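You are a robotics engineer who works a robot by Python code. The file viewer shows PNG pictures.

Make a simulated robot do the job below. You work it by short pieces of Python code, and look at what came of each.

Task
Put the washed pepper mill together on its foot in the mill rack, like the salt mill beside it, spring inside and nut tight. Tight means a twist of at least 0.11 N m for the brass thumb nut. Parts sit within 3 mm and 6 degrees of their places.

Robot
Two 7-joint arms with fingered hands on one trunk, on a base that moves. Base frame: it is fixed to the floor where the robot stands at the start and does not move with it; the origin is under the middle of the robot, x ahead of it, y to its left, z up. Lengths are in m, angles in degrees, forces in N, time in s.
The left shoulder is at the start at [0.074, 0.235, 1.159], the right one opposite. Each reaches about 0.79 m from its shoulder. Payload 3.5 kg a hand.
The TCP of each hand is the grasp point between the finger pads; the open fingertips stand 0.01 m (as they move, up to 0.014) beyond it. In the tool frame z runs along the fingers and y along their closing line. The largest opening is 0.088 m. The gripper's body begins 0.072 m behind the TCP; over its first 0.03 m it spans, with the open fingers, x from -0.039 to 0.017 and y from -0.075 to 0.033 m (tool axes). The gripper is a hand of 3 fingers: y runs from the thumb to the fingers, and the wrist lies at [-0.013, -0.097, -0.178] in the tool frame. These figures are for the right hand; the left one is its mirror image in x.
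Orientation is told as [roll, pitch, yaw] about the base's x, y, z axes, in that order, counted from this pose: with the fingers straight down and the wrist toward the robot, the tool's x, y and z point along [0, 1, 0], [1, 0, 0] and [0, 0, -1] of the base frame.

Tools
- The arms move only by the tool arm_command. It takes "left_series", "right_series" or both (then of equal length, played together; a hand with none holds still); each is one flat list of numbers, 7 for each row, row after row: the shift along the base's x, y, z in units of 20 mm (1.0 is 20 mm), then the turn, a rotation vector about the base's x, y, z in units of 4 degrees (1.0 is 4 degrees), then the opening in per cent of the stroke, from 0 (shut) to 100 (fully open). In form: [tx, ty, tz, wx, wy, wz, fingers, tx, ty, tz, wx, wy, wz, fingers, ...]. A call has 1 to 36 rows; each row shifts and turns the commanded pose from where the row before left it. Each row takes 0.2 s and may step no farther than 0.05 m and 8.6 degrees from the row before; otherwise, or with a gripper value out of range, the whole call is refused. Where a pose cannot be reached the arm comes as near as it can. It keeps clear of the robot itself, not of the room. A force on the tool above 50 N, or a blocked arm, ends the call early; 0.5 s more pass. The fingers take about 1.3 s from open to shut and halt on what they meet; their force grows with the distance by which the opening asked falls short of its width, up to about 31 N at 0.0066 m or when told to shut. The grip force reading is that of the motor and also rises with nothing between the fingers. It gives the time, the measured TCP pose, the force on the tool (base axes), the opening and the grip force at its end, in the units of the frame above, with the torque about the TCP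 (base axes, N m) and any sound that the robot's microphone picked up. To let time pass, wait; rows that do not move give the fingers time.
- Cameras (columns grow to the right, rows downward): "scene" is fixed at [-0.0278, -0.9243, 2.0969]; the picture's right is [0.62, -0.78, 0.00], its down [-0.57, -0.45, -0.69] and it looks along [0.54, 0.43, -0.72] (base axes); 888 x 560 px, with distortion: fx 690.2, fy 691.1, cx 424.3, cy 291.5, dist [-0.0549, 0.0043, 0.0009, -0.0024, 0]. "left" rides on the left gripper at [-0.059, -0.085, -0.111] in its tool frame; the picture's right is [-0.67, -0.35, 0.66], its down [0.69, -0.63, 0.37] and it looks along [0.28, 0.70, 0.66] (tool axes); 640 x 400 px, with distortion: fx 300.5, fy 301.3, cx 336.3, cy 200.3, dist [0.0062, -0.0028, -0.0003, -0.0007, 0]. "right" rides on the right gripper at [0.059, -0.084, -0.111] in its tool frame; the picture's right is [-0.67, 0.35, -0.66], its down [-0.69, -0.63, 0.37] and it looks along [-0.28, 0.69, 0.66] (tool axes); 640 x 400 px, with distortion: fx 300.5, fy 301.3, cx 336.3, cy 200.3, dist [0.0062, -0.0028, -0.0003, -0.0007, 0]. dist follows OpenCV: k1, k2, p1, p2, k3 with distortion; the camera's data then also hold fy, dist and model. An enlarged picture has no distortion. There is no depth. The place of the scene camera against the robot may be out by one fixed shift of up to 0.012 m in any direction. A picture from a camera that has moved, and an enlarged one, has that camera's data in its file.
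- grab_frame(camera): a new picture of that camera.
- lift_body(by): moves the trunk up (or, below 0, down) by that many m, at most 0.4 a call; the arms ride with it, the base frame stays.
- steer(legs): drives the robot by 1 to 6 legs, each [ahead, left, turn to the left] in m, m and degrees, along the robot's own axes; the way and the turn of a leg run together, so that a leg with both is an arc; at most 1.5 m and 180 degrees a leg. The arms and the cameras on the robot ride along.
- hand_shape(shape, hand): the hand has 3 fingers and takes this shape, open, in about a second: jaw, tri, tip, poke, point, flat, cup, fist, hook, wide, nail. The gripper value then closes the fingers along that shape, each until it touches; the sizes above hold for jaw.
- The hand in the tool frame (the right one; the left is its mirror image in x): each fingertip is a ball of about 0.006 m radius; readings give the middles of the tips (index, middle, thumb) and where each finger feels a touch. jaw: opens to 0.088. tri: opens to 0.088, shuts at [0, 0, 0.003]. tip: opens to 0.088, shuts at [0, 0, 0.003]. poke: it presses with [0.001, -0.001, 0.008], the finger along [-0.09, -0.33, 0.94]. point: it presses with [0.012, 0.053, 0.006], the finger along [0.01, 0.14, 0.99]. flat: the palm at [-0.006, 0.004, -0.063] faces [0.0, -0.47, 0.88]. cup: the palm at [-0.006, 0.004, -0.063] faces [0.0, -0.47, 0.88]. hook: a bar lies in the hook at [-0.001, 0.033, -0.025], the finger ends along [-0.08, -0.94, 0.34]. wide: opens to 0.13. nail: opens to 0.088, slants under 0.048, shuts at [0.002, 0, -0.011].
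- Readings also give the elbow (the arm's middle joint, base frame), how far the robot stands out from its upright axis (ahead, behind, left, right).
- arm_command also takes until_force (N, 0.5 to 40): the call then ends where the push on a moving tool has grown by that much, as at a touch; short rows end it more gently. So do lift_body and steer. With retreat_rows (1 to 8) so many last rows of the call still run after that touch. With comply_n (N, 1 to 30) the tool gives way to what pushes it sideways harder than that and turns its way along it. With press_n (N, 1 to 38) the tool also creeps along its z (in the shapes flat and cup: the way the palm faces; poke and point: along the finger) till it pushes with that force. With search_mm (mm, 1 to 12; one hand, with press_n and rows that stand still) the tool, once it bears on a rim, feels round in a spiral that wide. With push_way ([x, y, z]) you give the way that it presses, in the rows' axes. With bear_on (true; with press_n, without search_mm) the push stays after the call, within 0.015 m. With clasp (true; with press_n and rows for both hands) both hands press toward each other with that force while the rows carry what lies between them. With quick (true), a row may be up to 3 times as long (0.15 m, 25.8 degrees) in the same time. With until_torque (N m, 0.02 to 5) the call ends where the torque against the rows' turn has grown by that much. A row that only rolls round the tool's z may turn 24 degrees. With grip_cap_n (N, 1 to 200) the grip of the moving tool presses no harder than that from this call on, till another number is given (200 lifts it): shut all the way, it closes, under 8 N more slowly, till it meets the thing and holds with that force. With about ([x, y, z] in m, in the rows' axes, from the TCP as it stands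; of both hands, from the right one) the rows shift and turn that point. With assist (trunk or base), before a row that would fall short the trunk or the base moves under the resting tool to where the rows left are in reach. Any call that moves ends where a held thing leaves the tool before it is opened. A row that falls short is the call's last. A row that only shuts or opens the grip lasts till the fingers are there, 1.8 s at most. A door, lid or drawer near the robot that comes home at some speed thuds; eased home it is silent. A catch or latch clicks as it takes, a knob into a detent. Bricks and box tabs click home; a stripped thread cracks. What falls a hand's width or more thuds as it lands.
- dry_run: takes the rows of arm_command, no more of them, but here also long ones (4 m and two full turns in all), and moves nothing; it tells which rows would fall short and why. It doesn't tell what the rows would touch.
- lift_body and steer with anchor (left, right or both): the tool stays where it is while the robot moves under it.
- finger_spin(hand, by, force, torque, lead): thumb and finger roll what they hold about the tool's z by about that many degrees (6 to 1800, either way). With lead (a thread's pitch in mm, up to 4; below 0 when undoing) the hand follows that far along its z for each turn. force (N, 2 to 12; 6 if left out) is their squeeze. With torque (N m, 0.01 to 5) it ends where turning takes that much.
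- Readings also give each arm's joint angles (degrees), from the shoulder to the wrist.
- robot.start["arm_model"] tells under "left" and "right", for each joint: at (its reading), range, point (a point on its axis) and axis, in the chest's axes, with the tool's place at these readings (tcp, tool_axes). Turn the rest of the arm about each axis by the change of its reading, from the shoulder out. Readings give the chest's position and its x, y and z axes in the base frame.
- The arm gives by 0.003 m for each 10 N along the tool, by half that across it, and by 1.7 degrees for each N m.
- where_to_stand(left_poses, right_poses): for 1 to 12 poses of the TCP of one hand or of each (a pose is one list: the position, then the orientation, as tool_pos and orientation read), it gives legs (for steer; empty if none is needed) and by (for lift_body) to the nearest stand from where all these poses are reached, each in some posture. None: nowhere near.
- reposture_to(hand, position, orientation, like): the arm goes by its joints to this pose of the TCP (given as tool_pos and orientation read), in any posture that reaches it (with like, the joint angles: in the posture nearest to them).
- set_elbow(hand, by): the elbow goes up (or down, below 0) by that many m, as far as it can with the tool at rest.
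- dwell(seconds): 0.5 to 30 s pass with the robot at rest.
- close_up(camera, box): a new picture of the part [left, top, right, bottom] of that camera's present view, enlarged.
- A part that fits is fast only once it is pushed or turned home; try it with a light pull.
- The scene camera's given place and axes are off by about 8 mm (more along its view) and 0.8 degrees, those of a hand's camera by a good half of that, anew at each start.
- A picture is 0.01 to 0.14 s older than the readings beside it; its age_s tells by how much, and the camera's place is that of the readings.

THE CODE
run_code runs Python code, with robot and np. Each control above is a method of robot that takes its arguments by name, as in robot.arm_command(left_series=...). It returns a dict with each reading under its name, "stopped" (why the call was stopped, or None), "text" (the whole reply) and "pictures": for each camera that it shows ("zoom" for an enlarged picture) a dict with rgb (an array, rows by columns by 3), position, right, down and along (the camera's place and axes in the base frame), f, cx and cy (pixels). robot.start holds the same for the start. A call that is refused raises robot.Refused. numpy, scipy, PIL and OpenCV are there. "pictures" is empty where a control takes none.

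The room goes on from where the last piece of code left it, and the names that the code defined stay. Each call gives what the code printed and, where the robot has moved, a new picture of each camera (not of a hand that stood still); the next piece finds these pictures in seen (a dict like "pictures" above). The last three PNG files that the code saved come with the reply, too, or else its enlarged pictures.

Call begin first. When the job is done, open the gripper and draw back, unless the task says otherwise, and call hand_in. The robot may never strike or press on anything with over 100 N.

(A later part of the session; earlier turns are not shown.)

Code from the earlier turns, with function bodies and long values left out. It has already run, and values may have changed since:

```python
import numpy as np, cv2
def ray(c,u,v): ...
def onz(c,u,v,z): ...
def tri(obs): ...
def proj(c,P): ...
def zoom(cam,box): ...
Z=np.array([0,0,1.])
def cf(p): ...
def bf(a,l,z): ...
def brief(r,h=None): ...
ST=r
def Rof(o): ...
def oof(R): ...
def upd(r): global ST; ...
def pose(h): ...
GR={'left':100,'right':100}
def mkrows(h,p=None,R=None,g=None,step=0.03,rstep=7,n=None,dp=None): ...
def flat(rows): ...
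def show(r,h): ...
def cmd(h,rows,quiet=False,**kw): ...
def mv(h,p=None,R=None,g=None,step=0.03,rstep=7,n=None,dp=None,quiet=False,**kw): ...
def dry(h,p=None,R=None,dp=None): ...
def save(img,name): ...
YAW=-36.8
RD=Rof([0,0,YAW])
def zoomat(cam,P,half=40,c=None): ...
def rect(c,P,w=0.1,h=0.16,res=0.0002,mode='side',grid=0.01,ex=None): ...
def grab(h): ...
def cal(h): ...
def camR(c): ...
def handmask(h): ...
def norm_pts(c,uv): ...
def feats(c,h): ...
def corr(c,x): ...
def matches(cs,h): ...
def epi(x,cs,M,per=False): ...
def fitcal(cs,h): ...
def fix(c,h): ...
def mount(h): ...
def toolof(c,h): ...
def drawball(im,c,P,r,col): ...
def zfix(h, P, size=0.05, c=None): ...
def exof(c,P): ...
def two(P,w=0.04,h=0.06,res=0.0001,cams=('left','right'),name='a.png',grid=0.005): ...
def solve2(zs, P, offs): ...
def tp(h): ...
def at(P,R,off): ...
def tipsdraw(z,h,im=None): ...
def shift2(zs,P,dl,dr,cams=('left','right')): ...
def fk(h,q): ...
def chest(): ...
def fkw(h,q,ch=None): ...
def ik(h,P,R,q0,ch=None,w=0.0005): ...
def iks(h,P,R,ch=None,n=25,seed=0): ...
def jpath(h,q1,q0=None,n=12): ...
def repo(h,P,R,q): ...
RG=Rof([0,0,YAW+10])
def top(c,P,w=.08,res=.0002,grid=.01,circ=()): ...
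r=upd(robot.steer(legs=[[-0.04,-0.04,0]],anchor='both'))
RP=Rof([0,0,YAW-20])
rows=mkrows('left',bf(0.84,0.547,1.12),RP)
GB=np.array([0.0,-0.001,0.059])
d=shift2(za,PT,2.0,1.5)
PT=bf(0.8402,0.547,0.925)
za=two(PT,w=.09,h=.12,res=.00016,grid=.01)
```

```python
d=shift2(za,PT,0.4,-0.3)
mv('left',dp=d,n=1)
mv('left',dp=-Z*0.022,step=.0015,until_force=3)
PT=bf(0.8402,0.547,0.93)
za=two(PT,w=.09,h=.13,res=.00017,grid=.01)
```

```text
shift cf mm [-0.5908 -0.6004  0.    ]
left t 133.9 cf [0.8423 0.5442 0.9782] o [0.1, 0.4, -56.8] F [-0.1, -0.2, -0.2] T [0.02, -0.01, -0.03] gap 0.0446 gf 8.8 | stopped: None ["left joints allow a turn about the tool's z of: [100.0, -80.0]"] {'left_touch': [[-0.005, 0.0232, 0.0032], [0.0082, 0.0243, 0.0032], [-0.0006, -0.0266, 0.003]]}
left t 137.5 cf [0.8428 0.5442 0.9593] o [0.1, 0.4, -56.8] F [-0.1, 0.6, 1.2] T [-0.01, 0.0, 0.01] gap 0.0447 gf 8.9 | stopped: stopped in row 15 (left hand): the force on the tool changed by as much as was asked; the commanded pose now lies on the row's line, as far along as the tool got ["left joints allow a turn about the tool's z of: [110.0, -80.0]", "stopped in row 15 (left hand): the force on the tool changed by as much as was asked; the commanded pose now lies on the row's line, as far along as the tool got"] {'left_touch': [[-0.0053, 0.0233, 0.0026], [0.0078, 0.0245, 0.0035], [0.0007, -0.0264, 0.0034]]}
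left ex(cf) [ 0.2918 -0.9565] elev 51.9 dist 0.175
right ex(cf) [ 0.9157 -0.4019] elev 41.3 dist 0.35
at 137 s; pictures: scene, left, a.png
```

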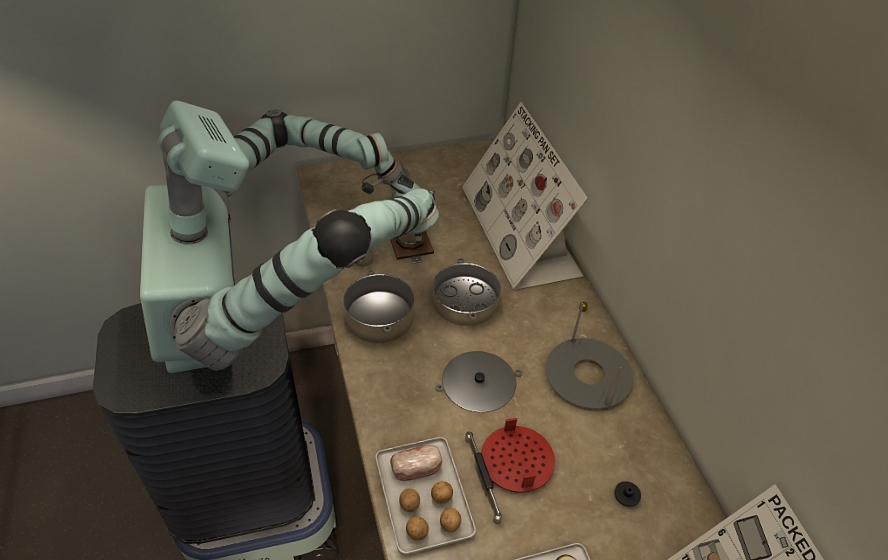

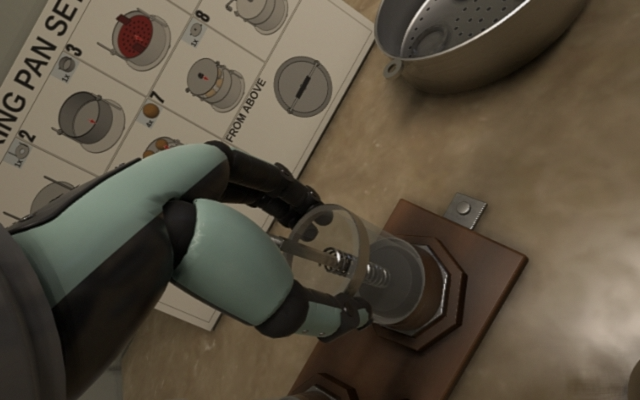

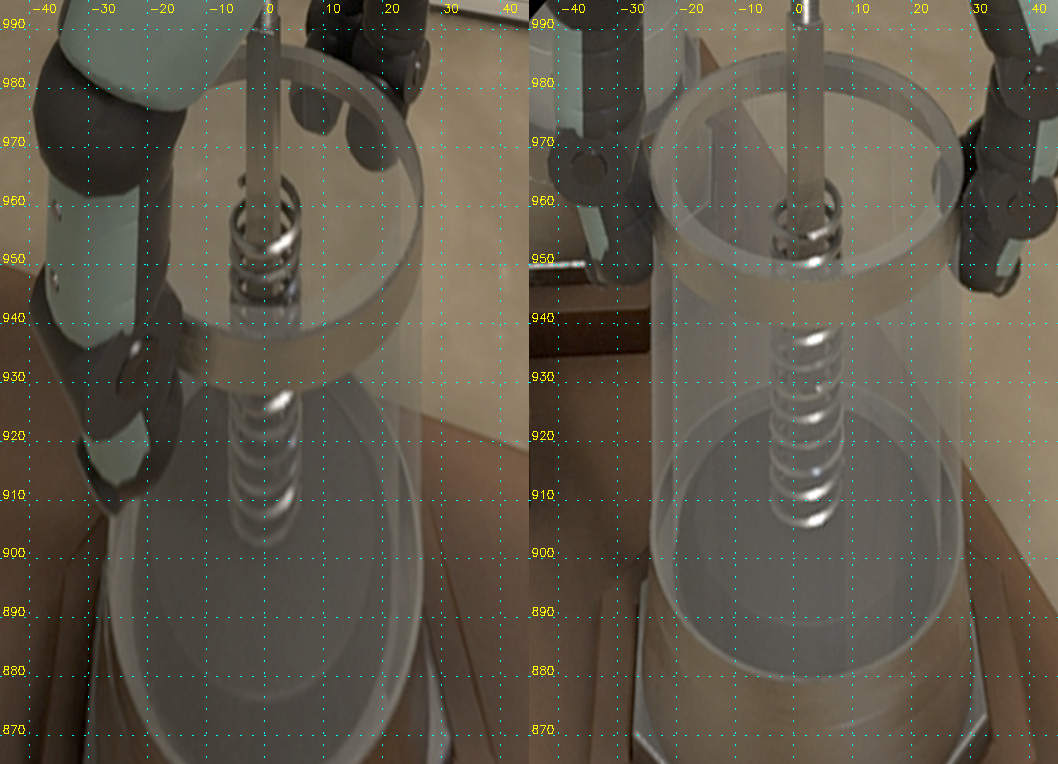

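```python
cmd('left',[[0,0,0,0,0,0,85]]*2)
mv('left',dp=Z*0.10,step=.012,until_force=4)
PT=bf(0.8415,0.546,0.96)
za=two(PT,w=.09,h=.15,res=.0002,grid=.01)
PS=bf(0.8415,0.546,0.991)
zl=zfix('left',PS,.02);zr=zfix('right',PS,.02)
save(np.hstack([rect(z,PS,.016,.02,.00003,grid=.002) for z in(zl,zr)]),'b.png')
print(cf(exof(zl,PS)),cf(exof(zr,PS)))
```

```text
left t 139.0 cf [0.8428 0.5442 0.9589] o [0.1, 0.4, -56.8] F [0.1, -0.6, 0.5] T [0.03, -0.01, 0.0] gap 0.0759 gf 0.1 | stopped: None ["left joints allow a turn about the tool's z of: [110.0, -80.0]"] {'left_mean force': [-0.08, 0.08, 0.47]}
left t 143.4 cf [0.8431 0.5443 1.0584] o [0.2, 0.4, -56.8] F [-0.2, 0.2, -0.1] T [-0.01, -0.03, 0.01] gap 0.0759 gf 0.0 | stopped: None ["left joints allow a turn about the tool's z of: [90.0, -120.0]"] {}
left ex(cf) [ 0.3018 -0.9534] elev 62.6 dist 0.233
right ex(cf) [ 0.9132 -0.4075] elev 37.5 dist 0.331
[ 0.3018 -0.9534  0.    ] [ 0.9132 -0.4075  0.    ]
at 143 s; pictures: scene, left, a.png, b.png
```

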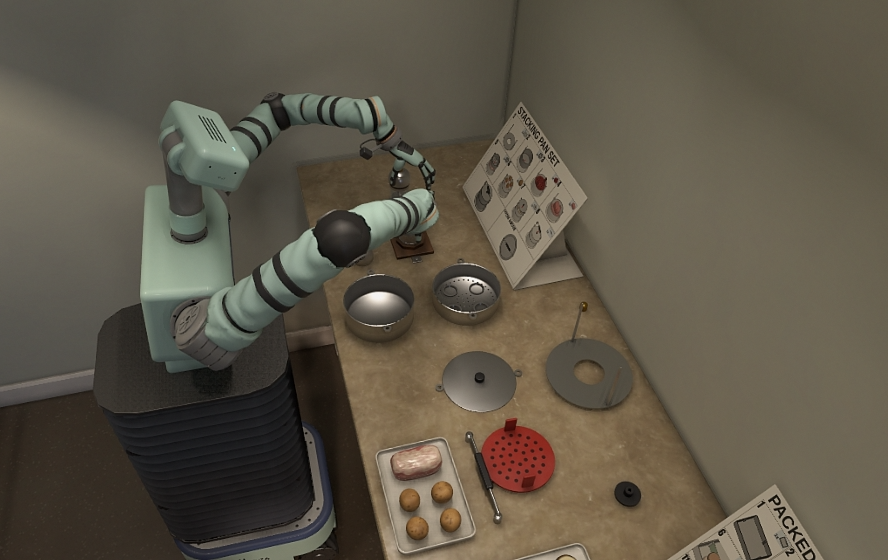

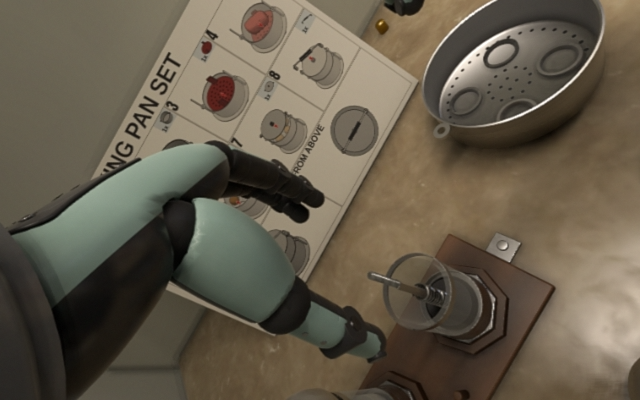

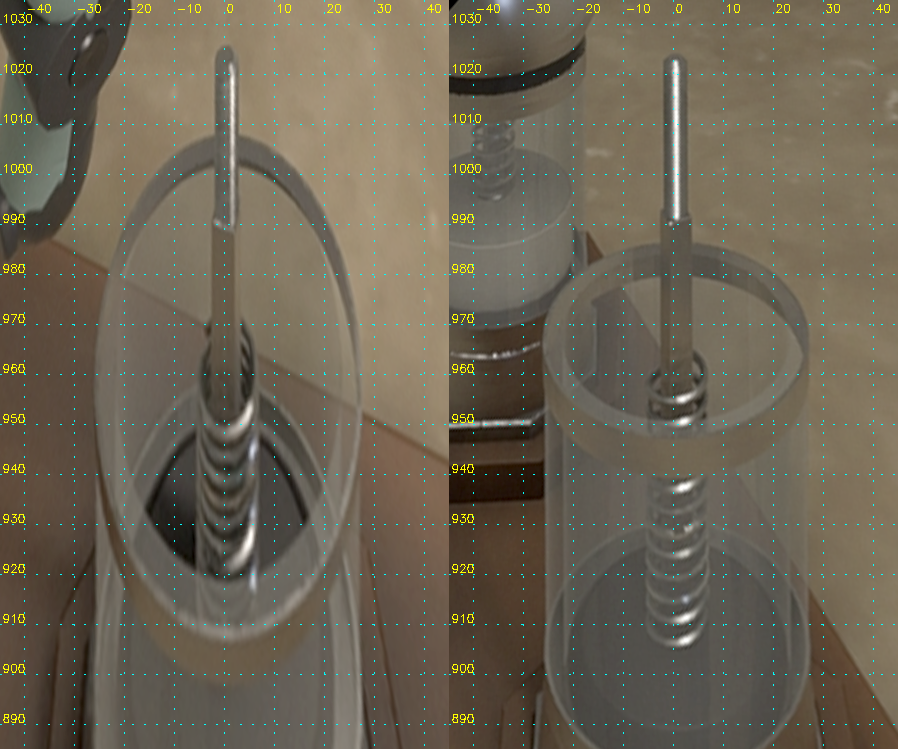

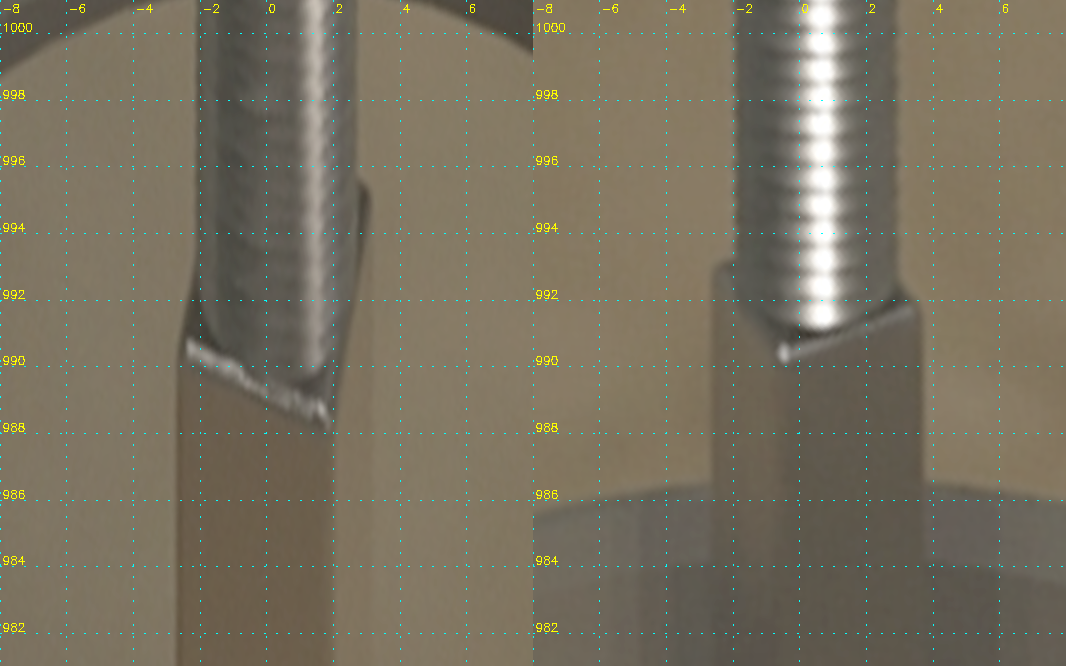

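```python
SQ=3.2
mv('left',bf(0.82,0.55,1.17),RP,g=60,step=.02)
mv('right',bf(0.76,0.24,1.15),Rof([0,-10,YAW+30]),step=.02,rstep=5)
mv('right',bf(0.68,0.08,1.17),Rof([0,10,YAW-25]),step=.02,rstep=5)
print(ST['right_joint angles'],cf(ST['right_elbow']),ST['left_joint angles'])
```

```text
left t 145.1 cf [0.8196 0.5507 1.1708] o [0.1, -0.3, -56.8] F [-0.9, 0.0, -0.5] T [-0.04, -0.01, 0.01] gap 0.0538 gf 0.0 | stopped: None ["left joints allow a turn about the tool's z of: [70.0, -110.0]"] {}
right t 147.0 cf [0.7823 0.2853 1.1291] o [0.5, -11.8, 4.1] F [-0.5, 0.0, -1.2] T [0.0, -0.02, 0.01] gap 0.0875 gf 0.1 | stopped: None ['right hand out of reach, approached as far as the arm can: row 7 (row 7: joint 3 at its end (1 is at the shoulder); short by 0.016 m and 3.0 degrees)', "right joints allow a turn about the tool's z of: [0.0, -180.0]"] {}
right t 147.5 cf [0.7795 0.2829 1.1278] o [1.0, -11.3, 3.1] F [0.7, -0.2, -0.7] T [-0.02, 0.0, -0.03] gap 0.0875 gf 0.0 | stopped: None ['right hand out of reach, approached as far as the arm can: row 1 (row 1: joint 3, 5 at its end (1 is at the shoulder); short by 0.014 m and 4.0 degrees)', "right joints allow a turn about the tool's z of: [0.0, -180.0]"] {}
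[166.0, 40.0, -147.6, 115.7, -142.6, -2.4, -56.5] [0.4961 0.0499 1.4513] [85.8, 78.6, -41.0, 103.3, 120.0, -100.1, 57.8]
at 147 s; pictures: scene, right, left
```

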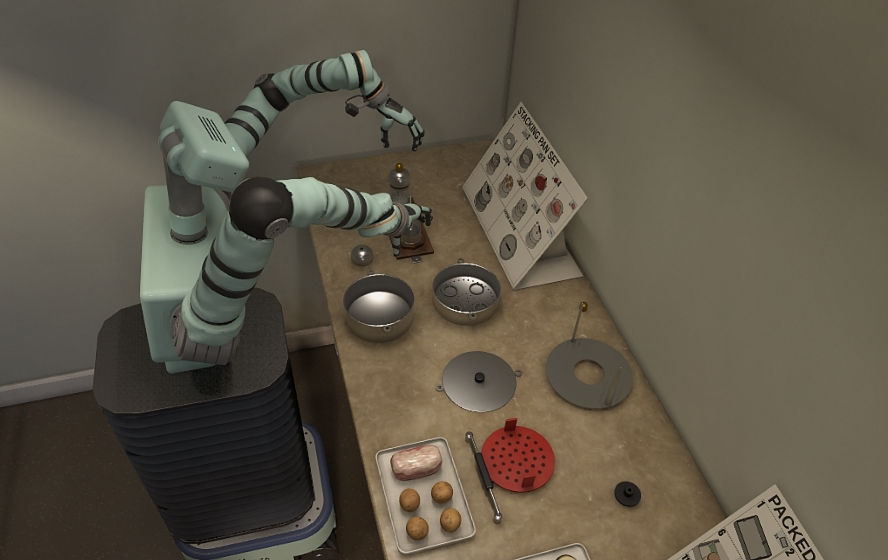

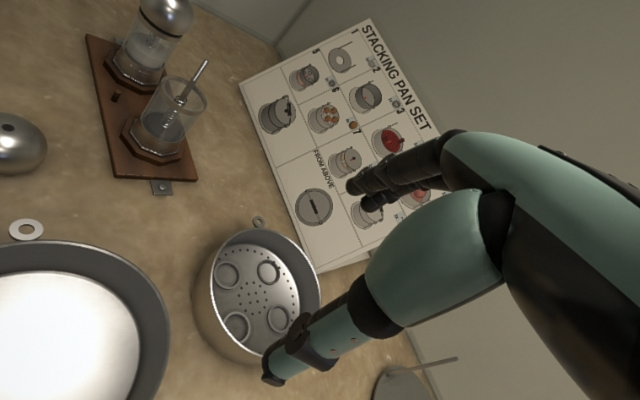

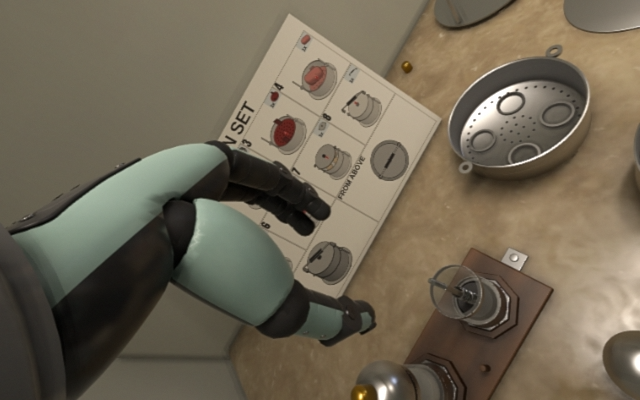

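```python
P=bf(0.72,0.12,1.19)
q,e=ik('right',P,RD,np.array([110,74,-59,120,-130,115,-139.]));print(q,e)
jpath('right',q)
```

```text
[ 110.4802   78.6825  -58.0018  124.5948 -127.1018  114.9013 -145.4487] 3.6656640188336737e-08
0.0 tcp [0.7772 0.2829 1.13  ] zt [ 0.2   0.02 -0.98] elbow [0.4954 0.0493 1.4486] wrist [0.6864 0.1878 1.2846]
0.09 tcp [0.7818 0.3055 1.1329] zt [ 0.28  0.04 -0.96] elbow [0.515  0.0317 1.4367] wrist [0.6815 0.2015 1.2755]
0.18 tcp [0.7861 0.3188 1.1405] zt [ 0.35  0.04 -0.94] elbow [0.5318 0.0133 1.4232] wrist [0.6754 0.2114 1.2724]
0.27 tcp [0.7904 0.3224 1.1508] zt [ 0.4   0.03 -0.92] elbow [ 0.5459 -0.0056  1.4084] wrist [0.6692 0.217  1.2748]
0.36 tcp [0.794  0.3164 1.1617] zt [ 0.42  0.01 -0.91] elbow [ 0.5569 -0.0249  1.3927] wrist [0.6633 0.2177 1.2815]
0.45 tcp [0.7962 0.3018 1.1718] zt [ 0.42 -0.02 -0.91] elbow [ 0.5647 -0.0446  1.3763] wrist [0.6582 0.2136 1.2915]
0.55 tcp [0.7958 0.2798 1.18  ] zt [ 0.4  -0.04 -0.92] elbow [ 0.5694 -0.0643  1.3597] wrist [0.6536 0.2046 1.3037]
0.64 tcp [0.7914 0.252  1.1857] zt [ 0.35 -0.06 -0.93] elbow [ 0.5707 -0.084   1.3431] wrist [0.6493 0.1912 1.3171]
0.73 tcp [0.7822 0.2203 1.189 ] zt [ 0.28 -0.07 -0.96] elbow [ 0.5688 -0.1033  1.327 ] wrist [0.6447 0.1739 1.3308]
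0.82 tcp [0.7674 0.1865 1.1903] zt [ 0.2  -0.06 -0.98] elbow [ 0.5638 -0.1219  1.3116] wrist [0.6392 0.1534 1.344 ]
0.91 tcp [0.7467 0.1526 1.1903] zt [ 0.1  -0.04 -0.99] elbow [ 0.5556 -0.1397  1.2974] wrist [0.6322 0.1309 1.3565]
1.0 tcp [0.72 0.12 1.19] zt [ 0.  0. -1.] elbow [ 0.5446 -0.1564  1.2846] wrist [0.6231 0.1073 1.3678]
at 147 s; pictures: none, as the robot has not moved
```

```python
repo('right',P,RD,q)
mv('right',bf(0.66,0.03,1.18),Rof([0,0,YAW-45]),step=.02,rstep=6)
print(ST['right_joint angles'])
c1=fix(grab('right'),'right')
save(c1['rgb'],'a.png')
```

```text
right t 150.5 cf [0.7216 0.1188 1.1903] o [-0.2, 0.1, -36.8] F [0.5, -0.3, -0.4] T [-0.01, 0.01, 0.05] gap 0.0877 gf 0.0 | stopped: None [] {}
[112.2, 79.1, -59.6, 125.2, -126.1, 114.1, -144.5] [ 0.5375 -0.162   1.2894]
right t 152.5 cf [0.6585 0.0313 1.1796] o [0.2, -0.3, -81.9] F [1.5, 0.4, -0.7] T [0.0, 0.0, 0.02] gap 0.0877 gf 0.2 | stopped: None ["right joints allow a turn about the tool's z of: [280.0, -60.0]"] {}
[127.9, 89.2, -76.6, 135.1, -139.4, 145.6, -125.8]
at 152 s; pictures: scene, right, a.png
```

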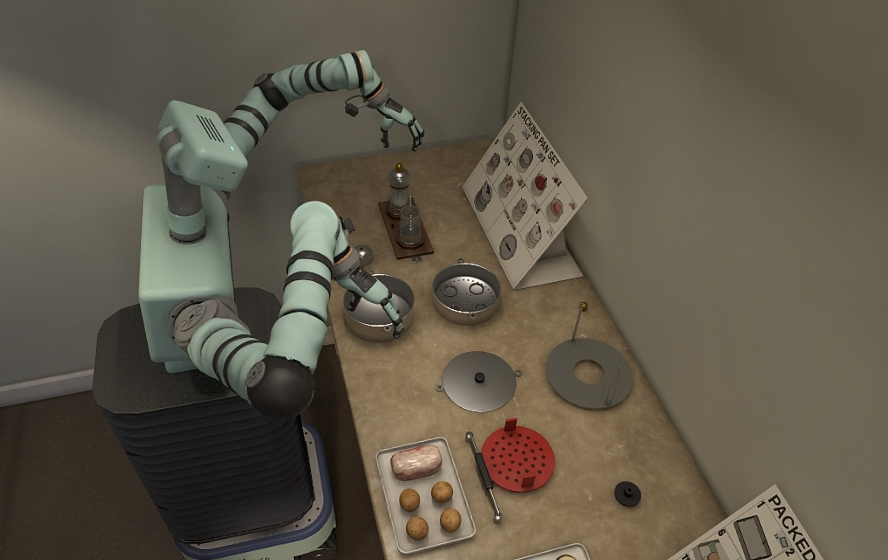

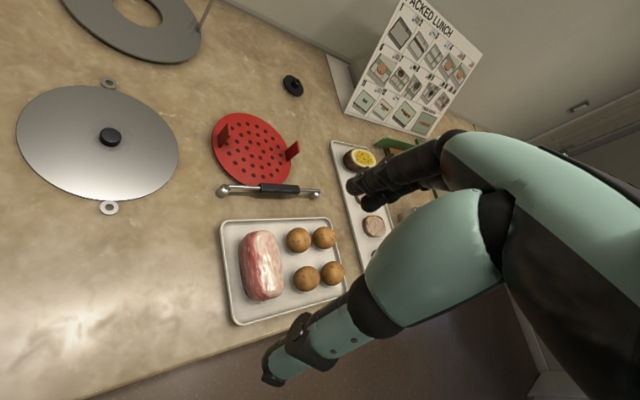

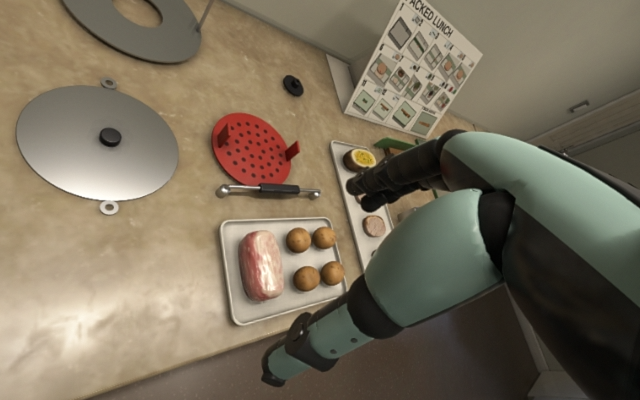

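```python
print('plate',cf(onz(c1,293,86,0.863)))
mv('right',bf(0.66,0.10,1.18),Rof([0,0,YAW]),step=.02,rstep=6)
def rob(): 
    x,y,hd=ST['robot x, y, heading'];c=cf([x,y,0]);return c[0],c[1],hd-YAW
def goto(a,l,hd,anchor=None):
    a0,l0,h0=rob();t=np.radians(h0);da,dl=a-a0,l-l0
    leg=[da*np.cos(t)+dl*np.sin(t),-da*np.sin(t)+dl*np.cos(t),0]
    legs=[]
    if np.hypot(da,dl)>.003: legs.append([float(x) for x in leg])
    if abs(hd-h0)>.5: legs.append([0,0,float(hd-h0)])
    r=upd(robot.steer(legs=legs,**({'anchor':anchor} if anchor else {})))
    print('steer',r['stopped'],np.round(rob(),3),[l for l in r['text'].split('\n') if not l.startswith(('left_','right_','time_s','trunk travel','robot x','chest','at '))]);return r
goto(0.29,-0.10,-30)
show(ST,'left');show(ST,'right')
```

```text
plate [ 1.1002 -0.2637  0.863 ]
right t 154.4 cf [0.659  0.0999 1.1793] o [0.0, 0.0, -36.7] F [-0.4, -0.1, 0.5] T [0.0, 0.01, -0.02] gap 0.0877 gf 0.1 | stopped: None ["right joints allow a turn about the tool's z of: [310.0, -30.0]"] {}
steer None [  0.288  -0.106 -29.9  ] ['stands out: [0.581, 0.262, 0.547, 0.54]']
left t 158.5 cf [ 0.8679 -0.1457  1.1705] o [0.0, -0.1, -87.2] F [0.3, 0.5, 0.0] T [0.0, -0.03, 0.01] gap 0.0539 gf 0.0 | stopped: None [] {'left_mean force': [-0.08, 0.08, 0.47], 'left_touch': [[-0.0053, 0.0233, 0.0026], [0.0078, 0.0245, 0.0035], [0.0007, -0.0264, 0.0034]]}
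right t 158.5 cf [ 0.5045 -0.4539  1.1799] o [-0.1, 0.2, -67.2] F [0.6, 0.2, -0.2] T [-0.02, -0.03, -0.02] gap 0.0877 gf 0.0 | stopped: None [] {'right_mean force': [-0.02, 0.01, -0.17]}
at 158 s; pictures: scene, right, left
```

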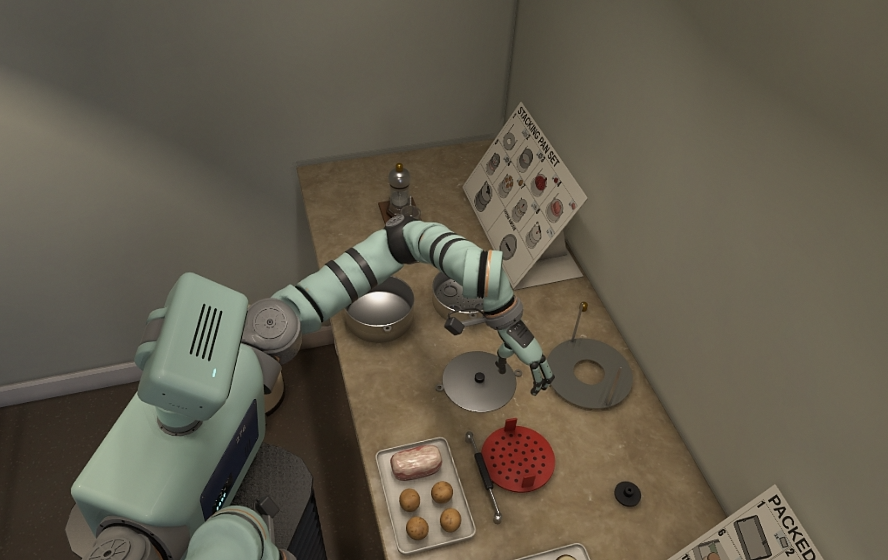

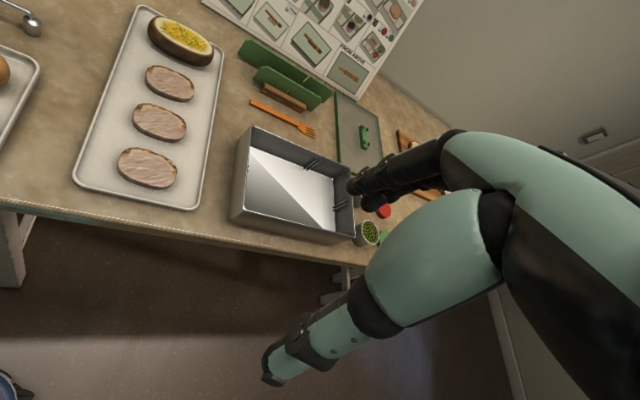

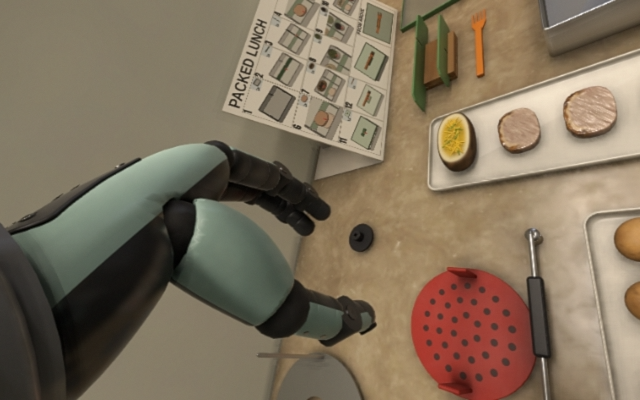

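```python
def upd(r):
    global ST
    keep={k:v for k,v in ST.items() if 'touch' not in k and 'mean' not in k} if 'left_tool_pos' in r else ST
    ST={**keep,**{k:v for k,v in r.items() if k not in('pictures',)}}
    return r
goto(0.30,-0.14,-30)
r=upd(robot.lift_body(by=-0.09,anchor='both'));show(r,'left')
cl=fix(grab('left'),'left')
RQ=Rof([0,0,YAW-30])
mv('left',bf(0.98,-0.20,1.06),RQ,g=45,step=.025)
PL=bf(1.09,-0.258,0.87)
zp1=zfix('left',PL,.08)
dry('left',bf(1.09,-0.258,0.88),RQ)
mv('left',bf(1.07,-0.245,0.96),RQ,step=.02)
zp2=zfix('left',PL,.08)
print(ST['left_joint angles'],cf(ST['left_elbow']))
def bright(im,g=.6): return (255*(im/255.)**g).astype(np.uint8)
save(np.hstack([bright(top(z,bf(1.09,-0.258,0.878),w=.08,res=.00014),.7) for z in(zp1,zp2)]),'a.png')
save(bright(zp2['rgb']),'b.png')
```

```text
steer None [  0.303  -0.138 -30.3  ] ['stands out: [0.583, 0.263, 0.545, 0.542]']
left t 162.0 cf [ 0.8787 -0.1805  1.1704] o [0.1, -0.2, -87.1] F [0.3, 0.4, 0.8] T [-0.02, 0.02, -0.05] gap 0.0539 gf 0.2 | stopped: None [] {}
left t 163.9 cf [ 0.9803 -0.2011  1.0611] o [-0.3, -0.1, -67.0] F [0.4, -0.1, 0.0] T [-0.01, -0.04, -0.01] gap 0.0392 gf 0.0 | stopped: None ["left joints allow a turn about the tool's z of: [90.0, -100.0]"] {}
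every row is in reach
left fingertips at the last pose, as now bent (base frame): [[0.725, -0.885, 0.875], [0.738, -0.879, 0.876], [0.709, -0.834, 0.876]]
left t 165.9 cf [ 1.0701 -0.2438  0.9579] o [0.1, 0.2, -66.6] F [1.3, -0.1, -0.4] T [-0.05, 0.01, 0.0] gap 0.0392 gf 0.1 | stopped: None ["left joints allow a turn about the tool's z of: [50.0, -80.0]"] {}
[89.3, 59.5, -47.7, 69.3, 91.3, -88.6, 53.7] [0.8189 0.0344 1.0577]
at 166 s; pictures: scene, right, left, a.png, b.png
```

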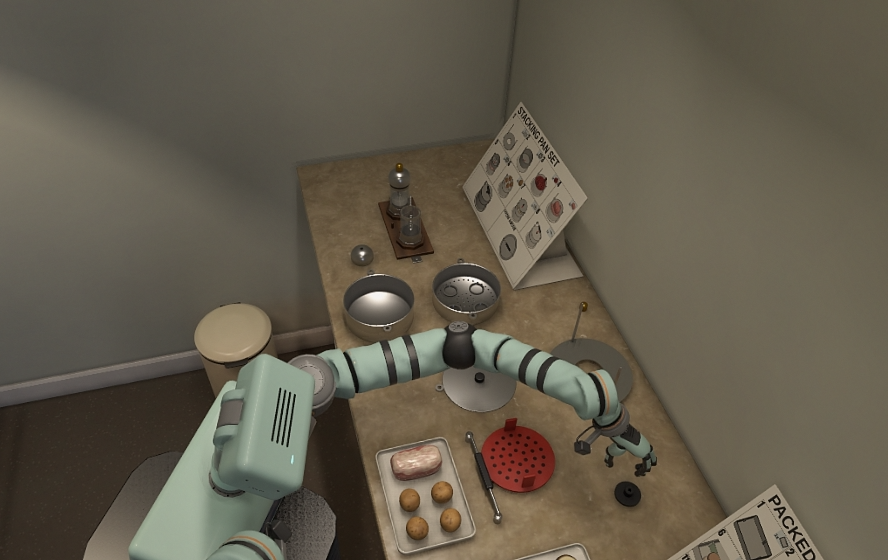

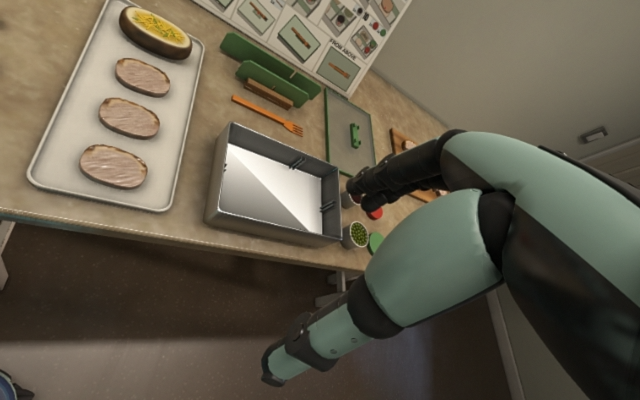

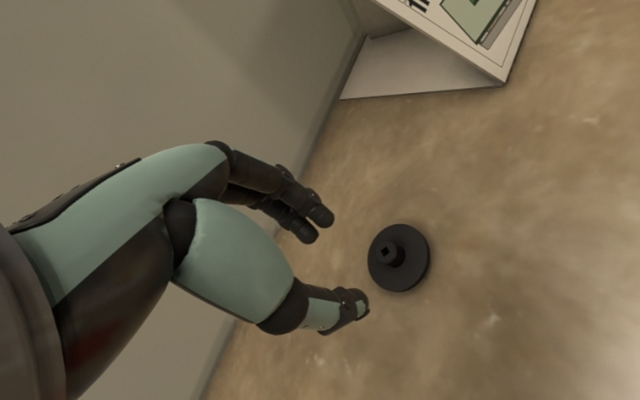

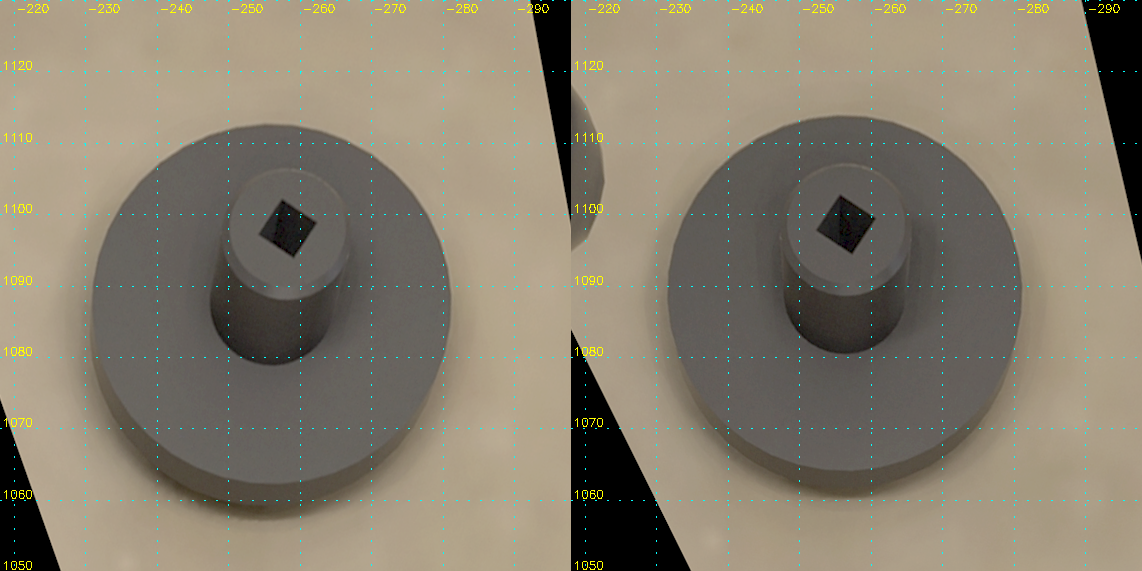

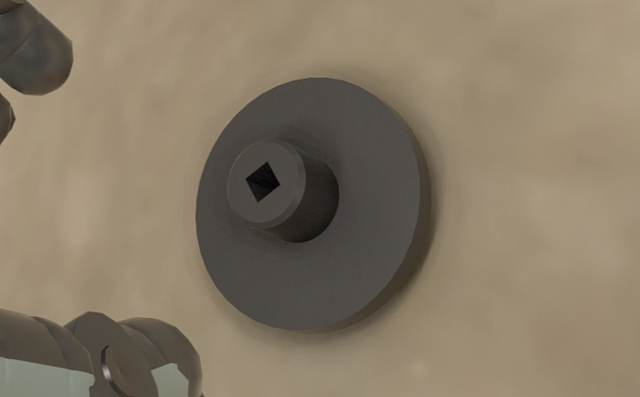

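```python
p,e=tri([(zp1,*proj(zp1,bf(1.0981,-.2584,.878))[0]),(zp2,*proj(zp2,bf(1.0986,-.2565,.878))[0])]);print(cf(p),e)
p,e=tri([(zp1,*proj(zp1,bf(1.0874,-.256,.878))[0]),(zp2,*proj(zp2,bf(1.089,-.2564,.878))[0])]);print(cf(p),e)
ims=[]
for sh in('tri','tip','nail','jaw'):
    upd(robot.hand_shape(shape=sh,hand='left'))
    for g in(40,20):
        cmd('left',[[0,0,0,0,0,0,g]],quiet=True);print(sh,g,ST['left_finger_gap'],ST['left_fingertips'])
    ims.append(bright(zoom('left',[170,130,410,340])['rgb'],.7))
ims=[cv2.resize(i,(480,420)) for i in ims]
save(np.vstack([np.hstack(ims[:2]),np.hstack(ims[2:])]),'a.png')
```

```text
[ 1.0901 -0.2565  0.889 ] [0.0005, 0.0005]
[ 1.0917 -0.2566  0.8731] [0.0005, 0.0005]
tri 40 0.034 [[-0.0075, 0.0232, 0.0034], [0.0073, 0.0231, 0.0026], [-0.0001, -0.0239, 0.0028]]
tri 20 0.019 [[-0.0072, 0.0144, 0.0029], [0.0062, 0.0137, 0.0026], [0.0005, -0.0148, 0.0014]]
tip 40 0.0351 [[-0.0006, 0.0225, 0.0032], [0.0073, -0.0034, -0.0392], [-0.0005, -0.0234, 0.0032]]
tip 20 0.019 [[-0.0004, 0.0117, 0.002], [0.0073, -0.0028, -0.0402], [0.0001, -0.012, 0.0021]]
nail 40 0.0339 [[-0.0011, 0.0227, -0.011], [0.0065, -0.0025, -0.0399], [0.0003, -0.0238, -0.0117]]
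nail 20 0.0177 [[-0.0026, 0.0153, -0.0107], [0.0065, -0.0025, -0.0399], [-0.0021, -0.0165, -0.0122]]
jaw 40 0.035 [[-0.0045, 0.0215, 0.0028], [0.0091, 0.0229, 0.0034], [-0.0002, -0.0227, 0.0025]]
jaw 20 0.0167 [[-0.005, 0.0104, 0.0016], [0.0087, 0.0139, 0.0031], [-0.0011, -0.0094, 0.0005]]
at 182 s; pictures: scene, left, a.png
```

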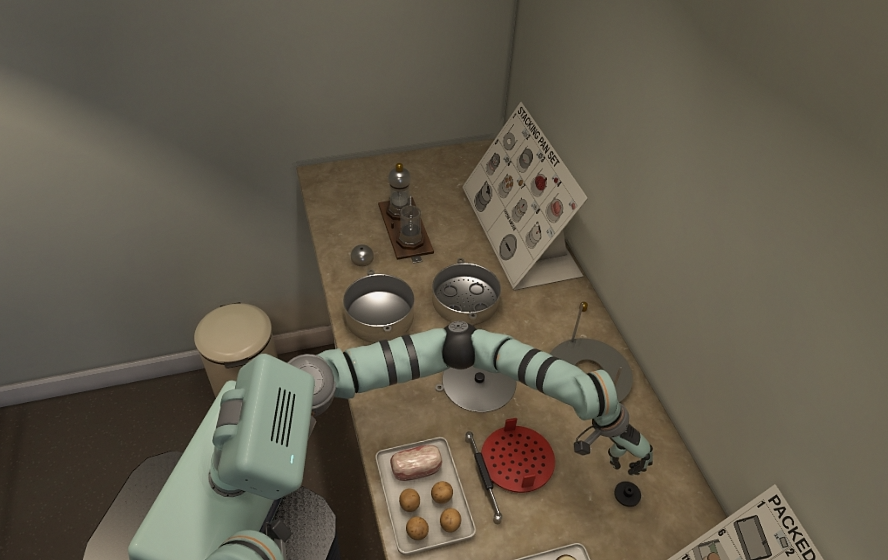

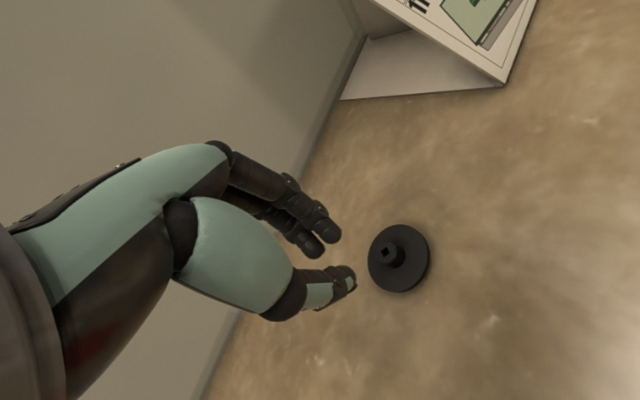

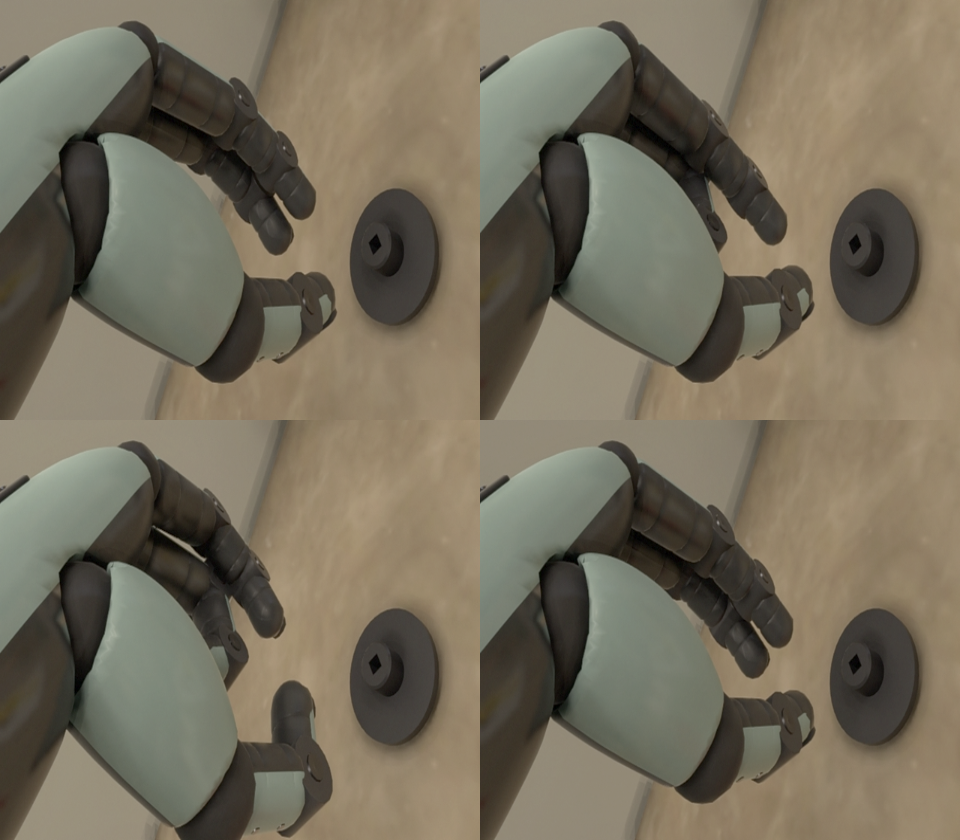

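```python
upd(robot.hand_shape(shape='tri',hand='left'));GR['left']=100
RQ=Rof([0,0,YAW-50])
mv('left',bf(1.07,-0.27,0.95),Rof([0,0,YAW+5]),g=45,step=.02,rstep=6)
PL=bf(1.095,-0.2565,0.872)
zp3=zfix('left',PL,.08)
mv('left',bf(1.09,-0.2565,0.93),RQ,step=.02,rstep=6)
zp4=zfix('left',PL,.08)
print(ST['left_joint angles'],cf(ST['left_elbow']))
save(np.vstack([np.hstack([bright(top(z,bf(1.095,-0.2565,zz),w=.064,res=.0002,circ=[.009,.026]),.7) for z in(zp1,zp2,zp3,zp4)]) for zz in(.882,.867)]),'a.png')
```

```text
left t 184.9 cf [ 1.0704 -0.269   0.9506] o [0.0, 0.1, -31.8] F [-0.1, -0.2, 0.5] T [-0.01, 0.0, 0.0] gap 0.039 gf 0.0 | stopped: None ["left joints allow a turn about the tool's z of: [90.0, -40.0]"] {}
left t 187.3 cf [ 1.0913 -0.2572  0.9306] o [-0.2, -0.1, -87.1] F [0.1, 0.1, 0.0] T [0.02, -0.01, -0.02] gap 0.039 gf 0.0 | stopped: None ["left joints allow a turn about the tool's z of: [20.0, -90.0]"] {}
[87.7, 52.6, -41.3, 53.0, 97.9, -81.9, 18.1] [0.8169 0.0042 1.0393]
at 187 s; pictures: scene, left, a.png
```

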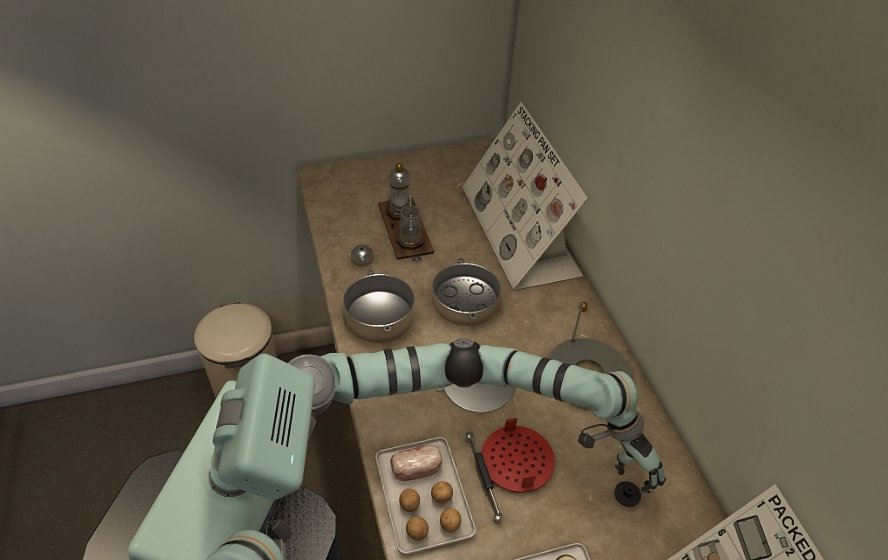

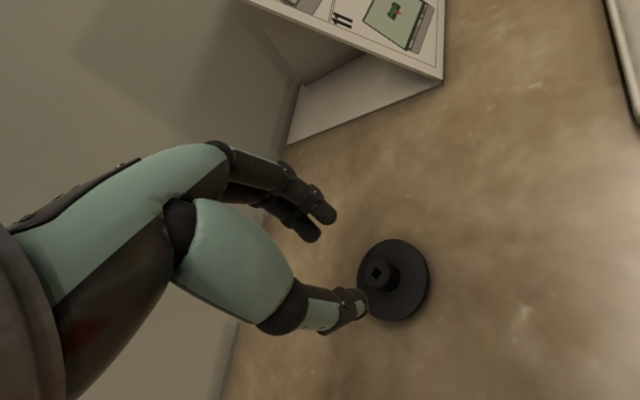

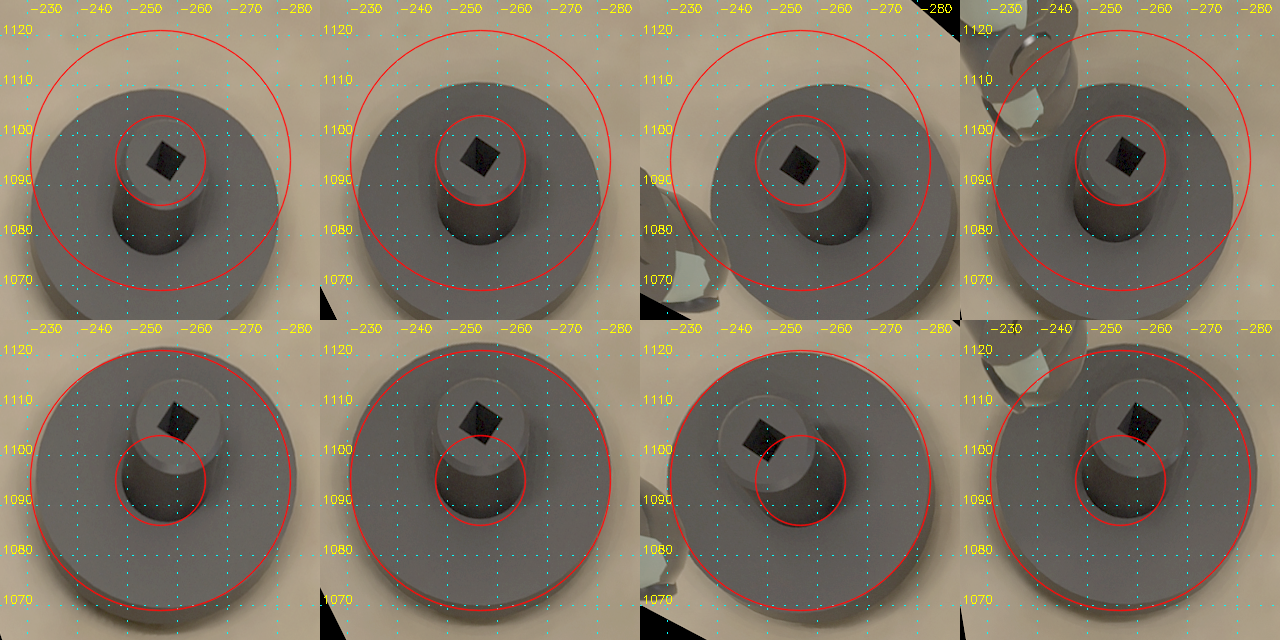

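```python
HUB=bf(1.0955,-0.2572,0.882)
tg=at(HUB-Z*0.0065,RQ,[0,-0.001,0.003])
mv('left',tg+Z*0.02,RQ,step=.008,until_force=3)
zp4=zfix('left',PL,.08)
save(bright(top(zp4,HUB,w=.07,res=.00015,circ=[.009]),.7),'a.png')
print(cf(tp('left')[0]),cf(tg))
```

```text
left t 188.9 cf [ 1.0946 -0.2591  0.8993] o [0.3, 0.1, -86.7] F [-0.4, 0.0, -1.2] T [-0.01, 0.02, 0.02] gap 0.039 gf 0.1 | stopped: None ["left joints allow a turn about the tool's z of: [20.0, -90.0]"] {}
[ 1.0959 -0.2587  0.9004] [ 1.0961 -0.258   0.8785]
at 189 s; pictures: scene, left, a.png
```

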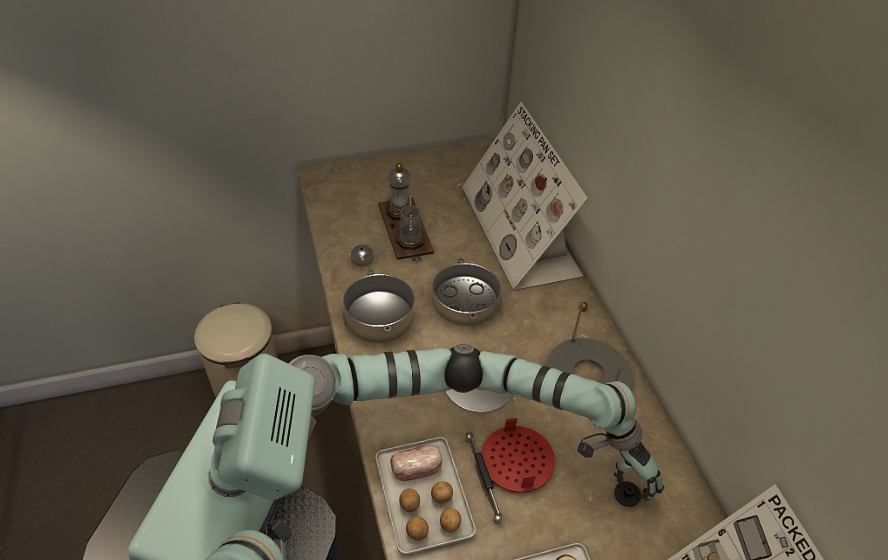

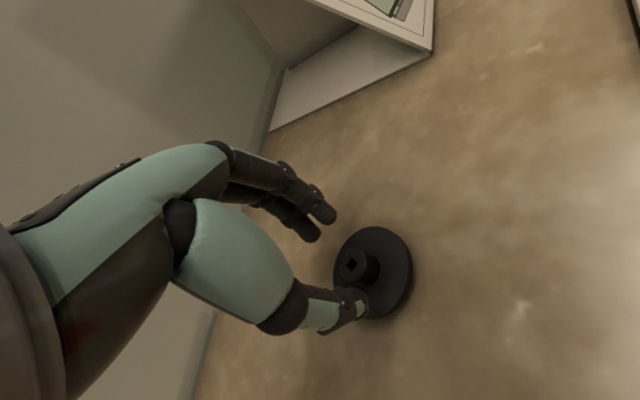

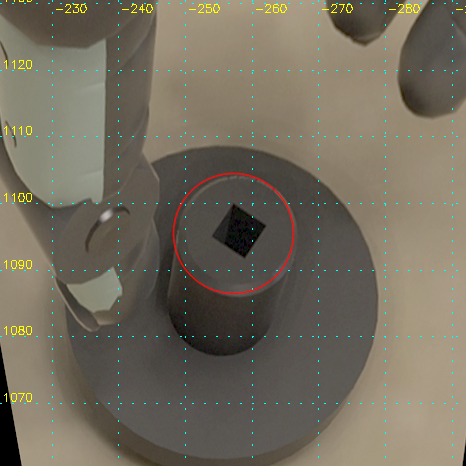

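```python
HUB=bf(1.0958,-0.258,0.882)
tg=at(HUB-Z*0.007,RQ,[0,-0.001,0.003])
mv('left',dp=tg-tp('left')[0],R=RQ,step=.003,until_force=3)
print(cf(tp('left')[0]),cf(tg))
zp4=zfix('left',PL,.08)
i1=bright(top(zp4,HUB,w=.07,res=.00015,circ=[.009]),.7)
cmd('left',[[0,0,0,0,0,0,28]],grip_cap_n=6)
cmd('left',[[0,0,0,0,0,0,0]]*3,grip_cap_n=6)
print(ST['left_fingertips'])
zp5=zfix('left',PL,.08)
save(np.hstack([i1,bright(top(zp5,HUB,w=.07,res=.00015,circ=[.009]),.7)]),'a.png')
zs=zoom('scene',[595,450,665,515])
save(bright(zs['rgb']),'b.png')
```

```text
left t 191.3 cf [ 1.095  -0.2581  0.8778] o [0.0, 0.0, -86.5] F [0.3, -0.5, 1.3] T [0.04, 0.02, -0.06] gap 0.0394 gf 0.1 | stopped: stopped in row 8 (left hand): the force on the tool changed by as much as was asked; the commanded pose now lies on the row's line, as far along as the tool got ["left joints allow a turn about the tool's z of: [20.0, -90.0]", "stopped in row 8 (left hand): the force on the tool changed by as much as was asked; the commanded pose now lies on the row's line, as far along as the tool got"] {'left_touch': [None, None, [-0.0001, -0.026, 0.0071]]}
[ 1.0956 -0.2572  0.8785] [ 1.0964 -0.2588  0.878 ]
left t 192.2 cf [ 1.0949 -0.2583  0.8782] o [-0.1, -0.1, -86.5] F [-0.6, 1.0, 2.4] T [-0.05, 0.0, -0.03] gap 0.0351 gf 5.6 | stopped: None ["left joints allow a turn about the tool's z of: [20.0, -90.0]"] {'left_mean force': [0.15, 0.0, 2.16], 'left_touch': [[-0.0067, 0.0218, 0.0087], [0.0038, 0.0221, 0.0095], [0.002, -0.028, 0.0089]]}
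left t 192.9 cf [ 1.0952 -0.2583  0.8781] o [-0.1, 0.0, -86.5] F [-0.2, 0.0, 2.1] T [0.05, -0.01, -0.04] gap 0.035 gf 5.4 | stopped: None ["left joints allow a turn about the tool's z of: [20.0, -90.0]"] {'left_mean force': [0.15, 0.48, 2.52], 'left_touch': [[-0.0074, 0.0239, 0.008], [0.0039, 0.0223, 0.0087], [0.0024, -0.0275, 0.0095]]}
[[-0.0082, 0.0221, 0.0029], [0.0068, 0.0237, 0.0029], [0.0002, -0.0264, 0.0026]]
at 193 s; pictures: scene, left, a.png, b.png
```

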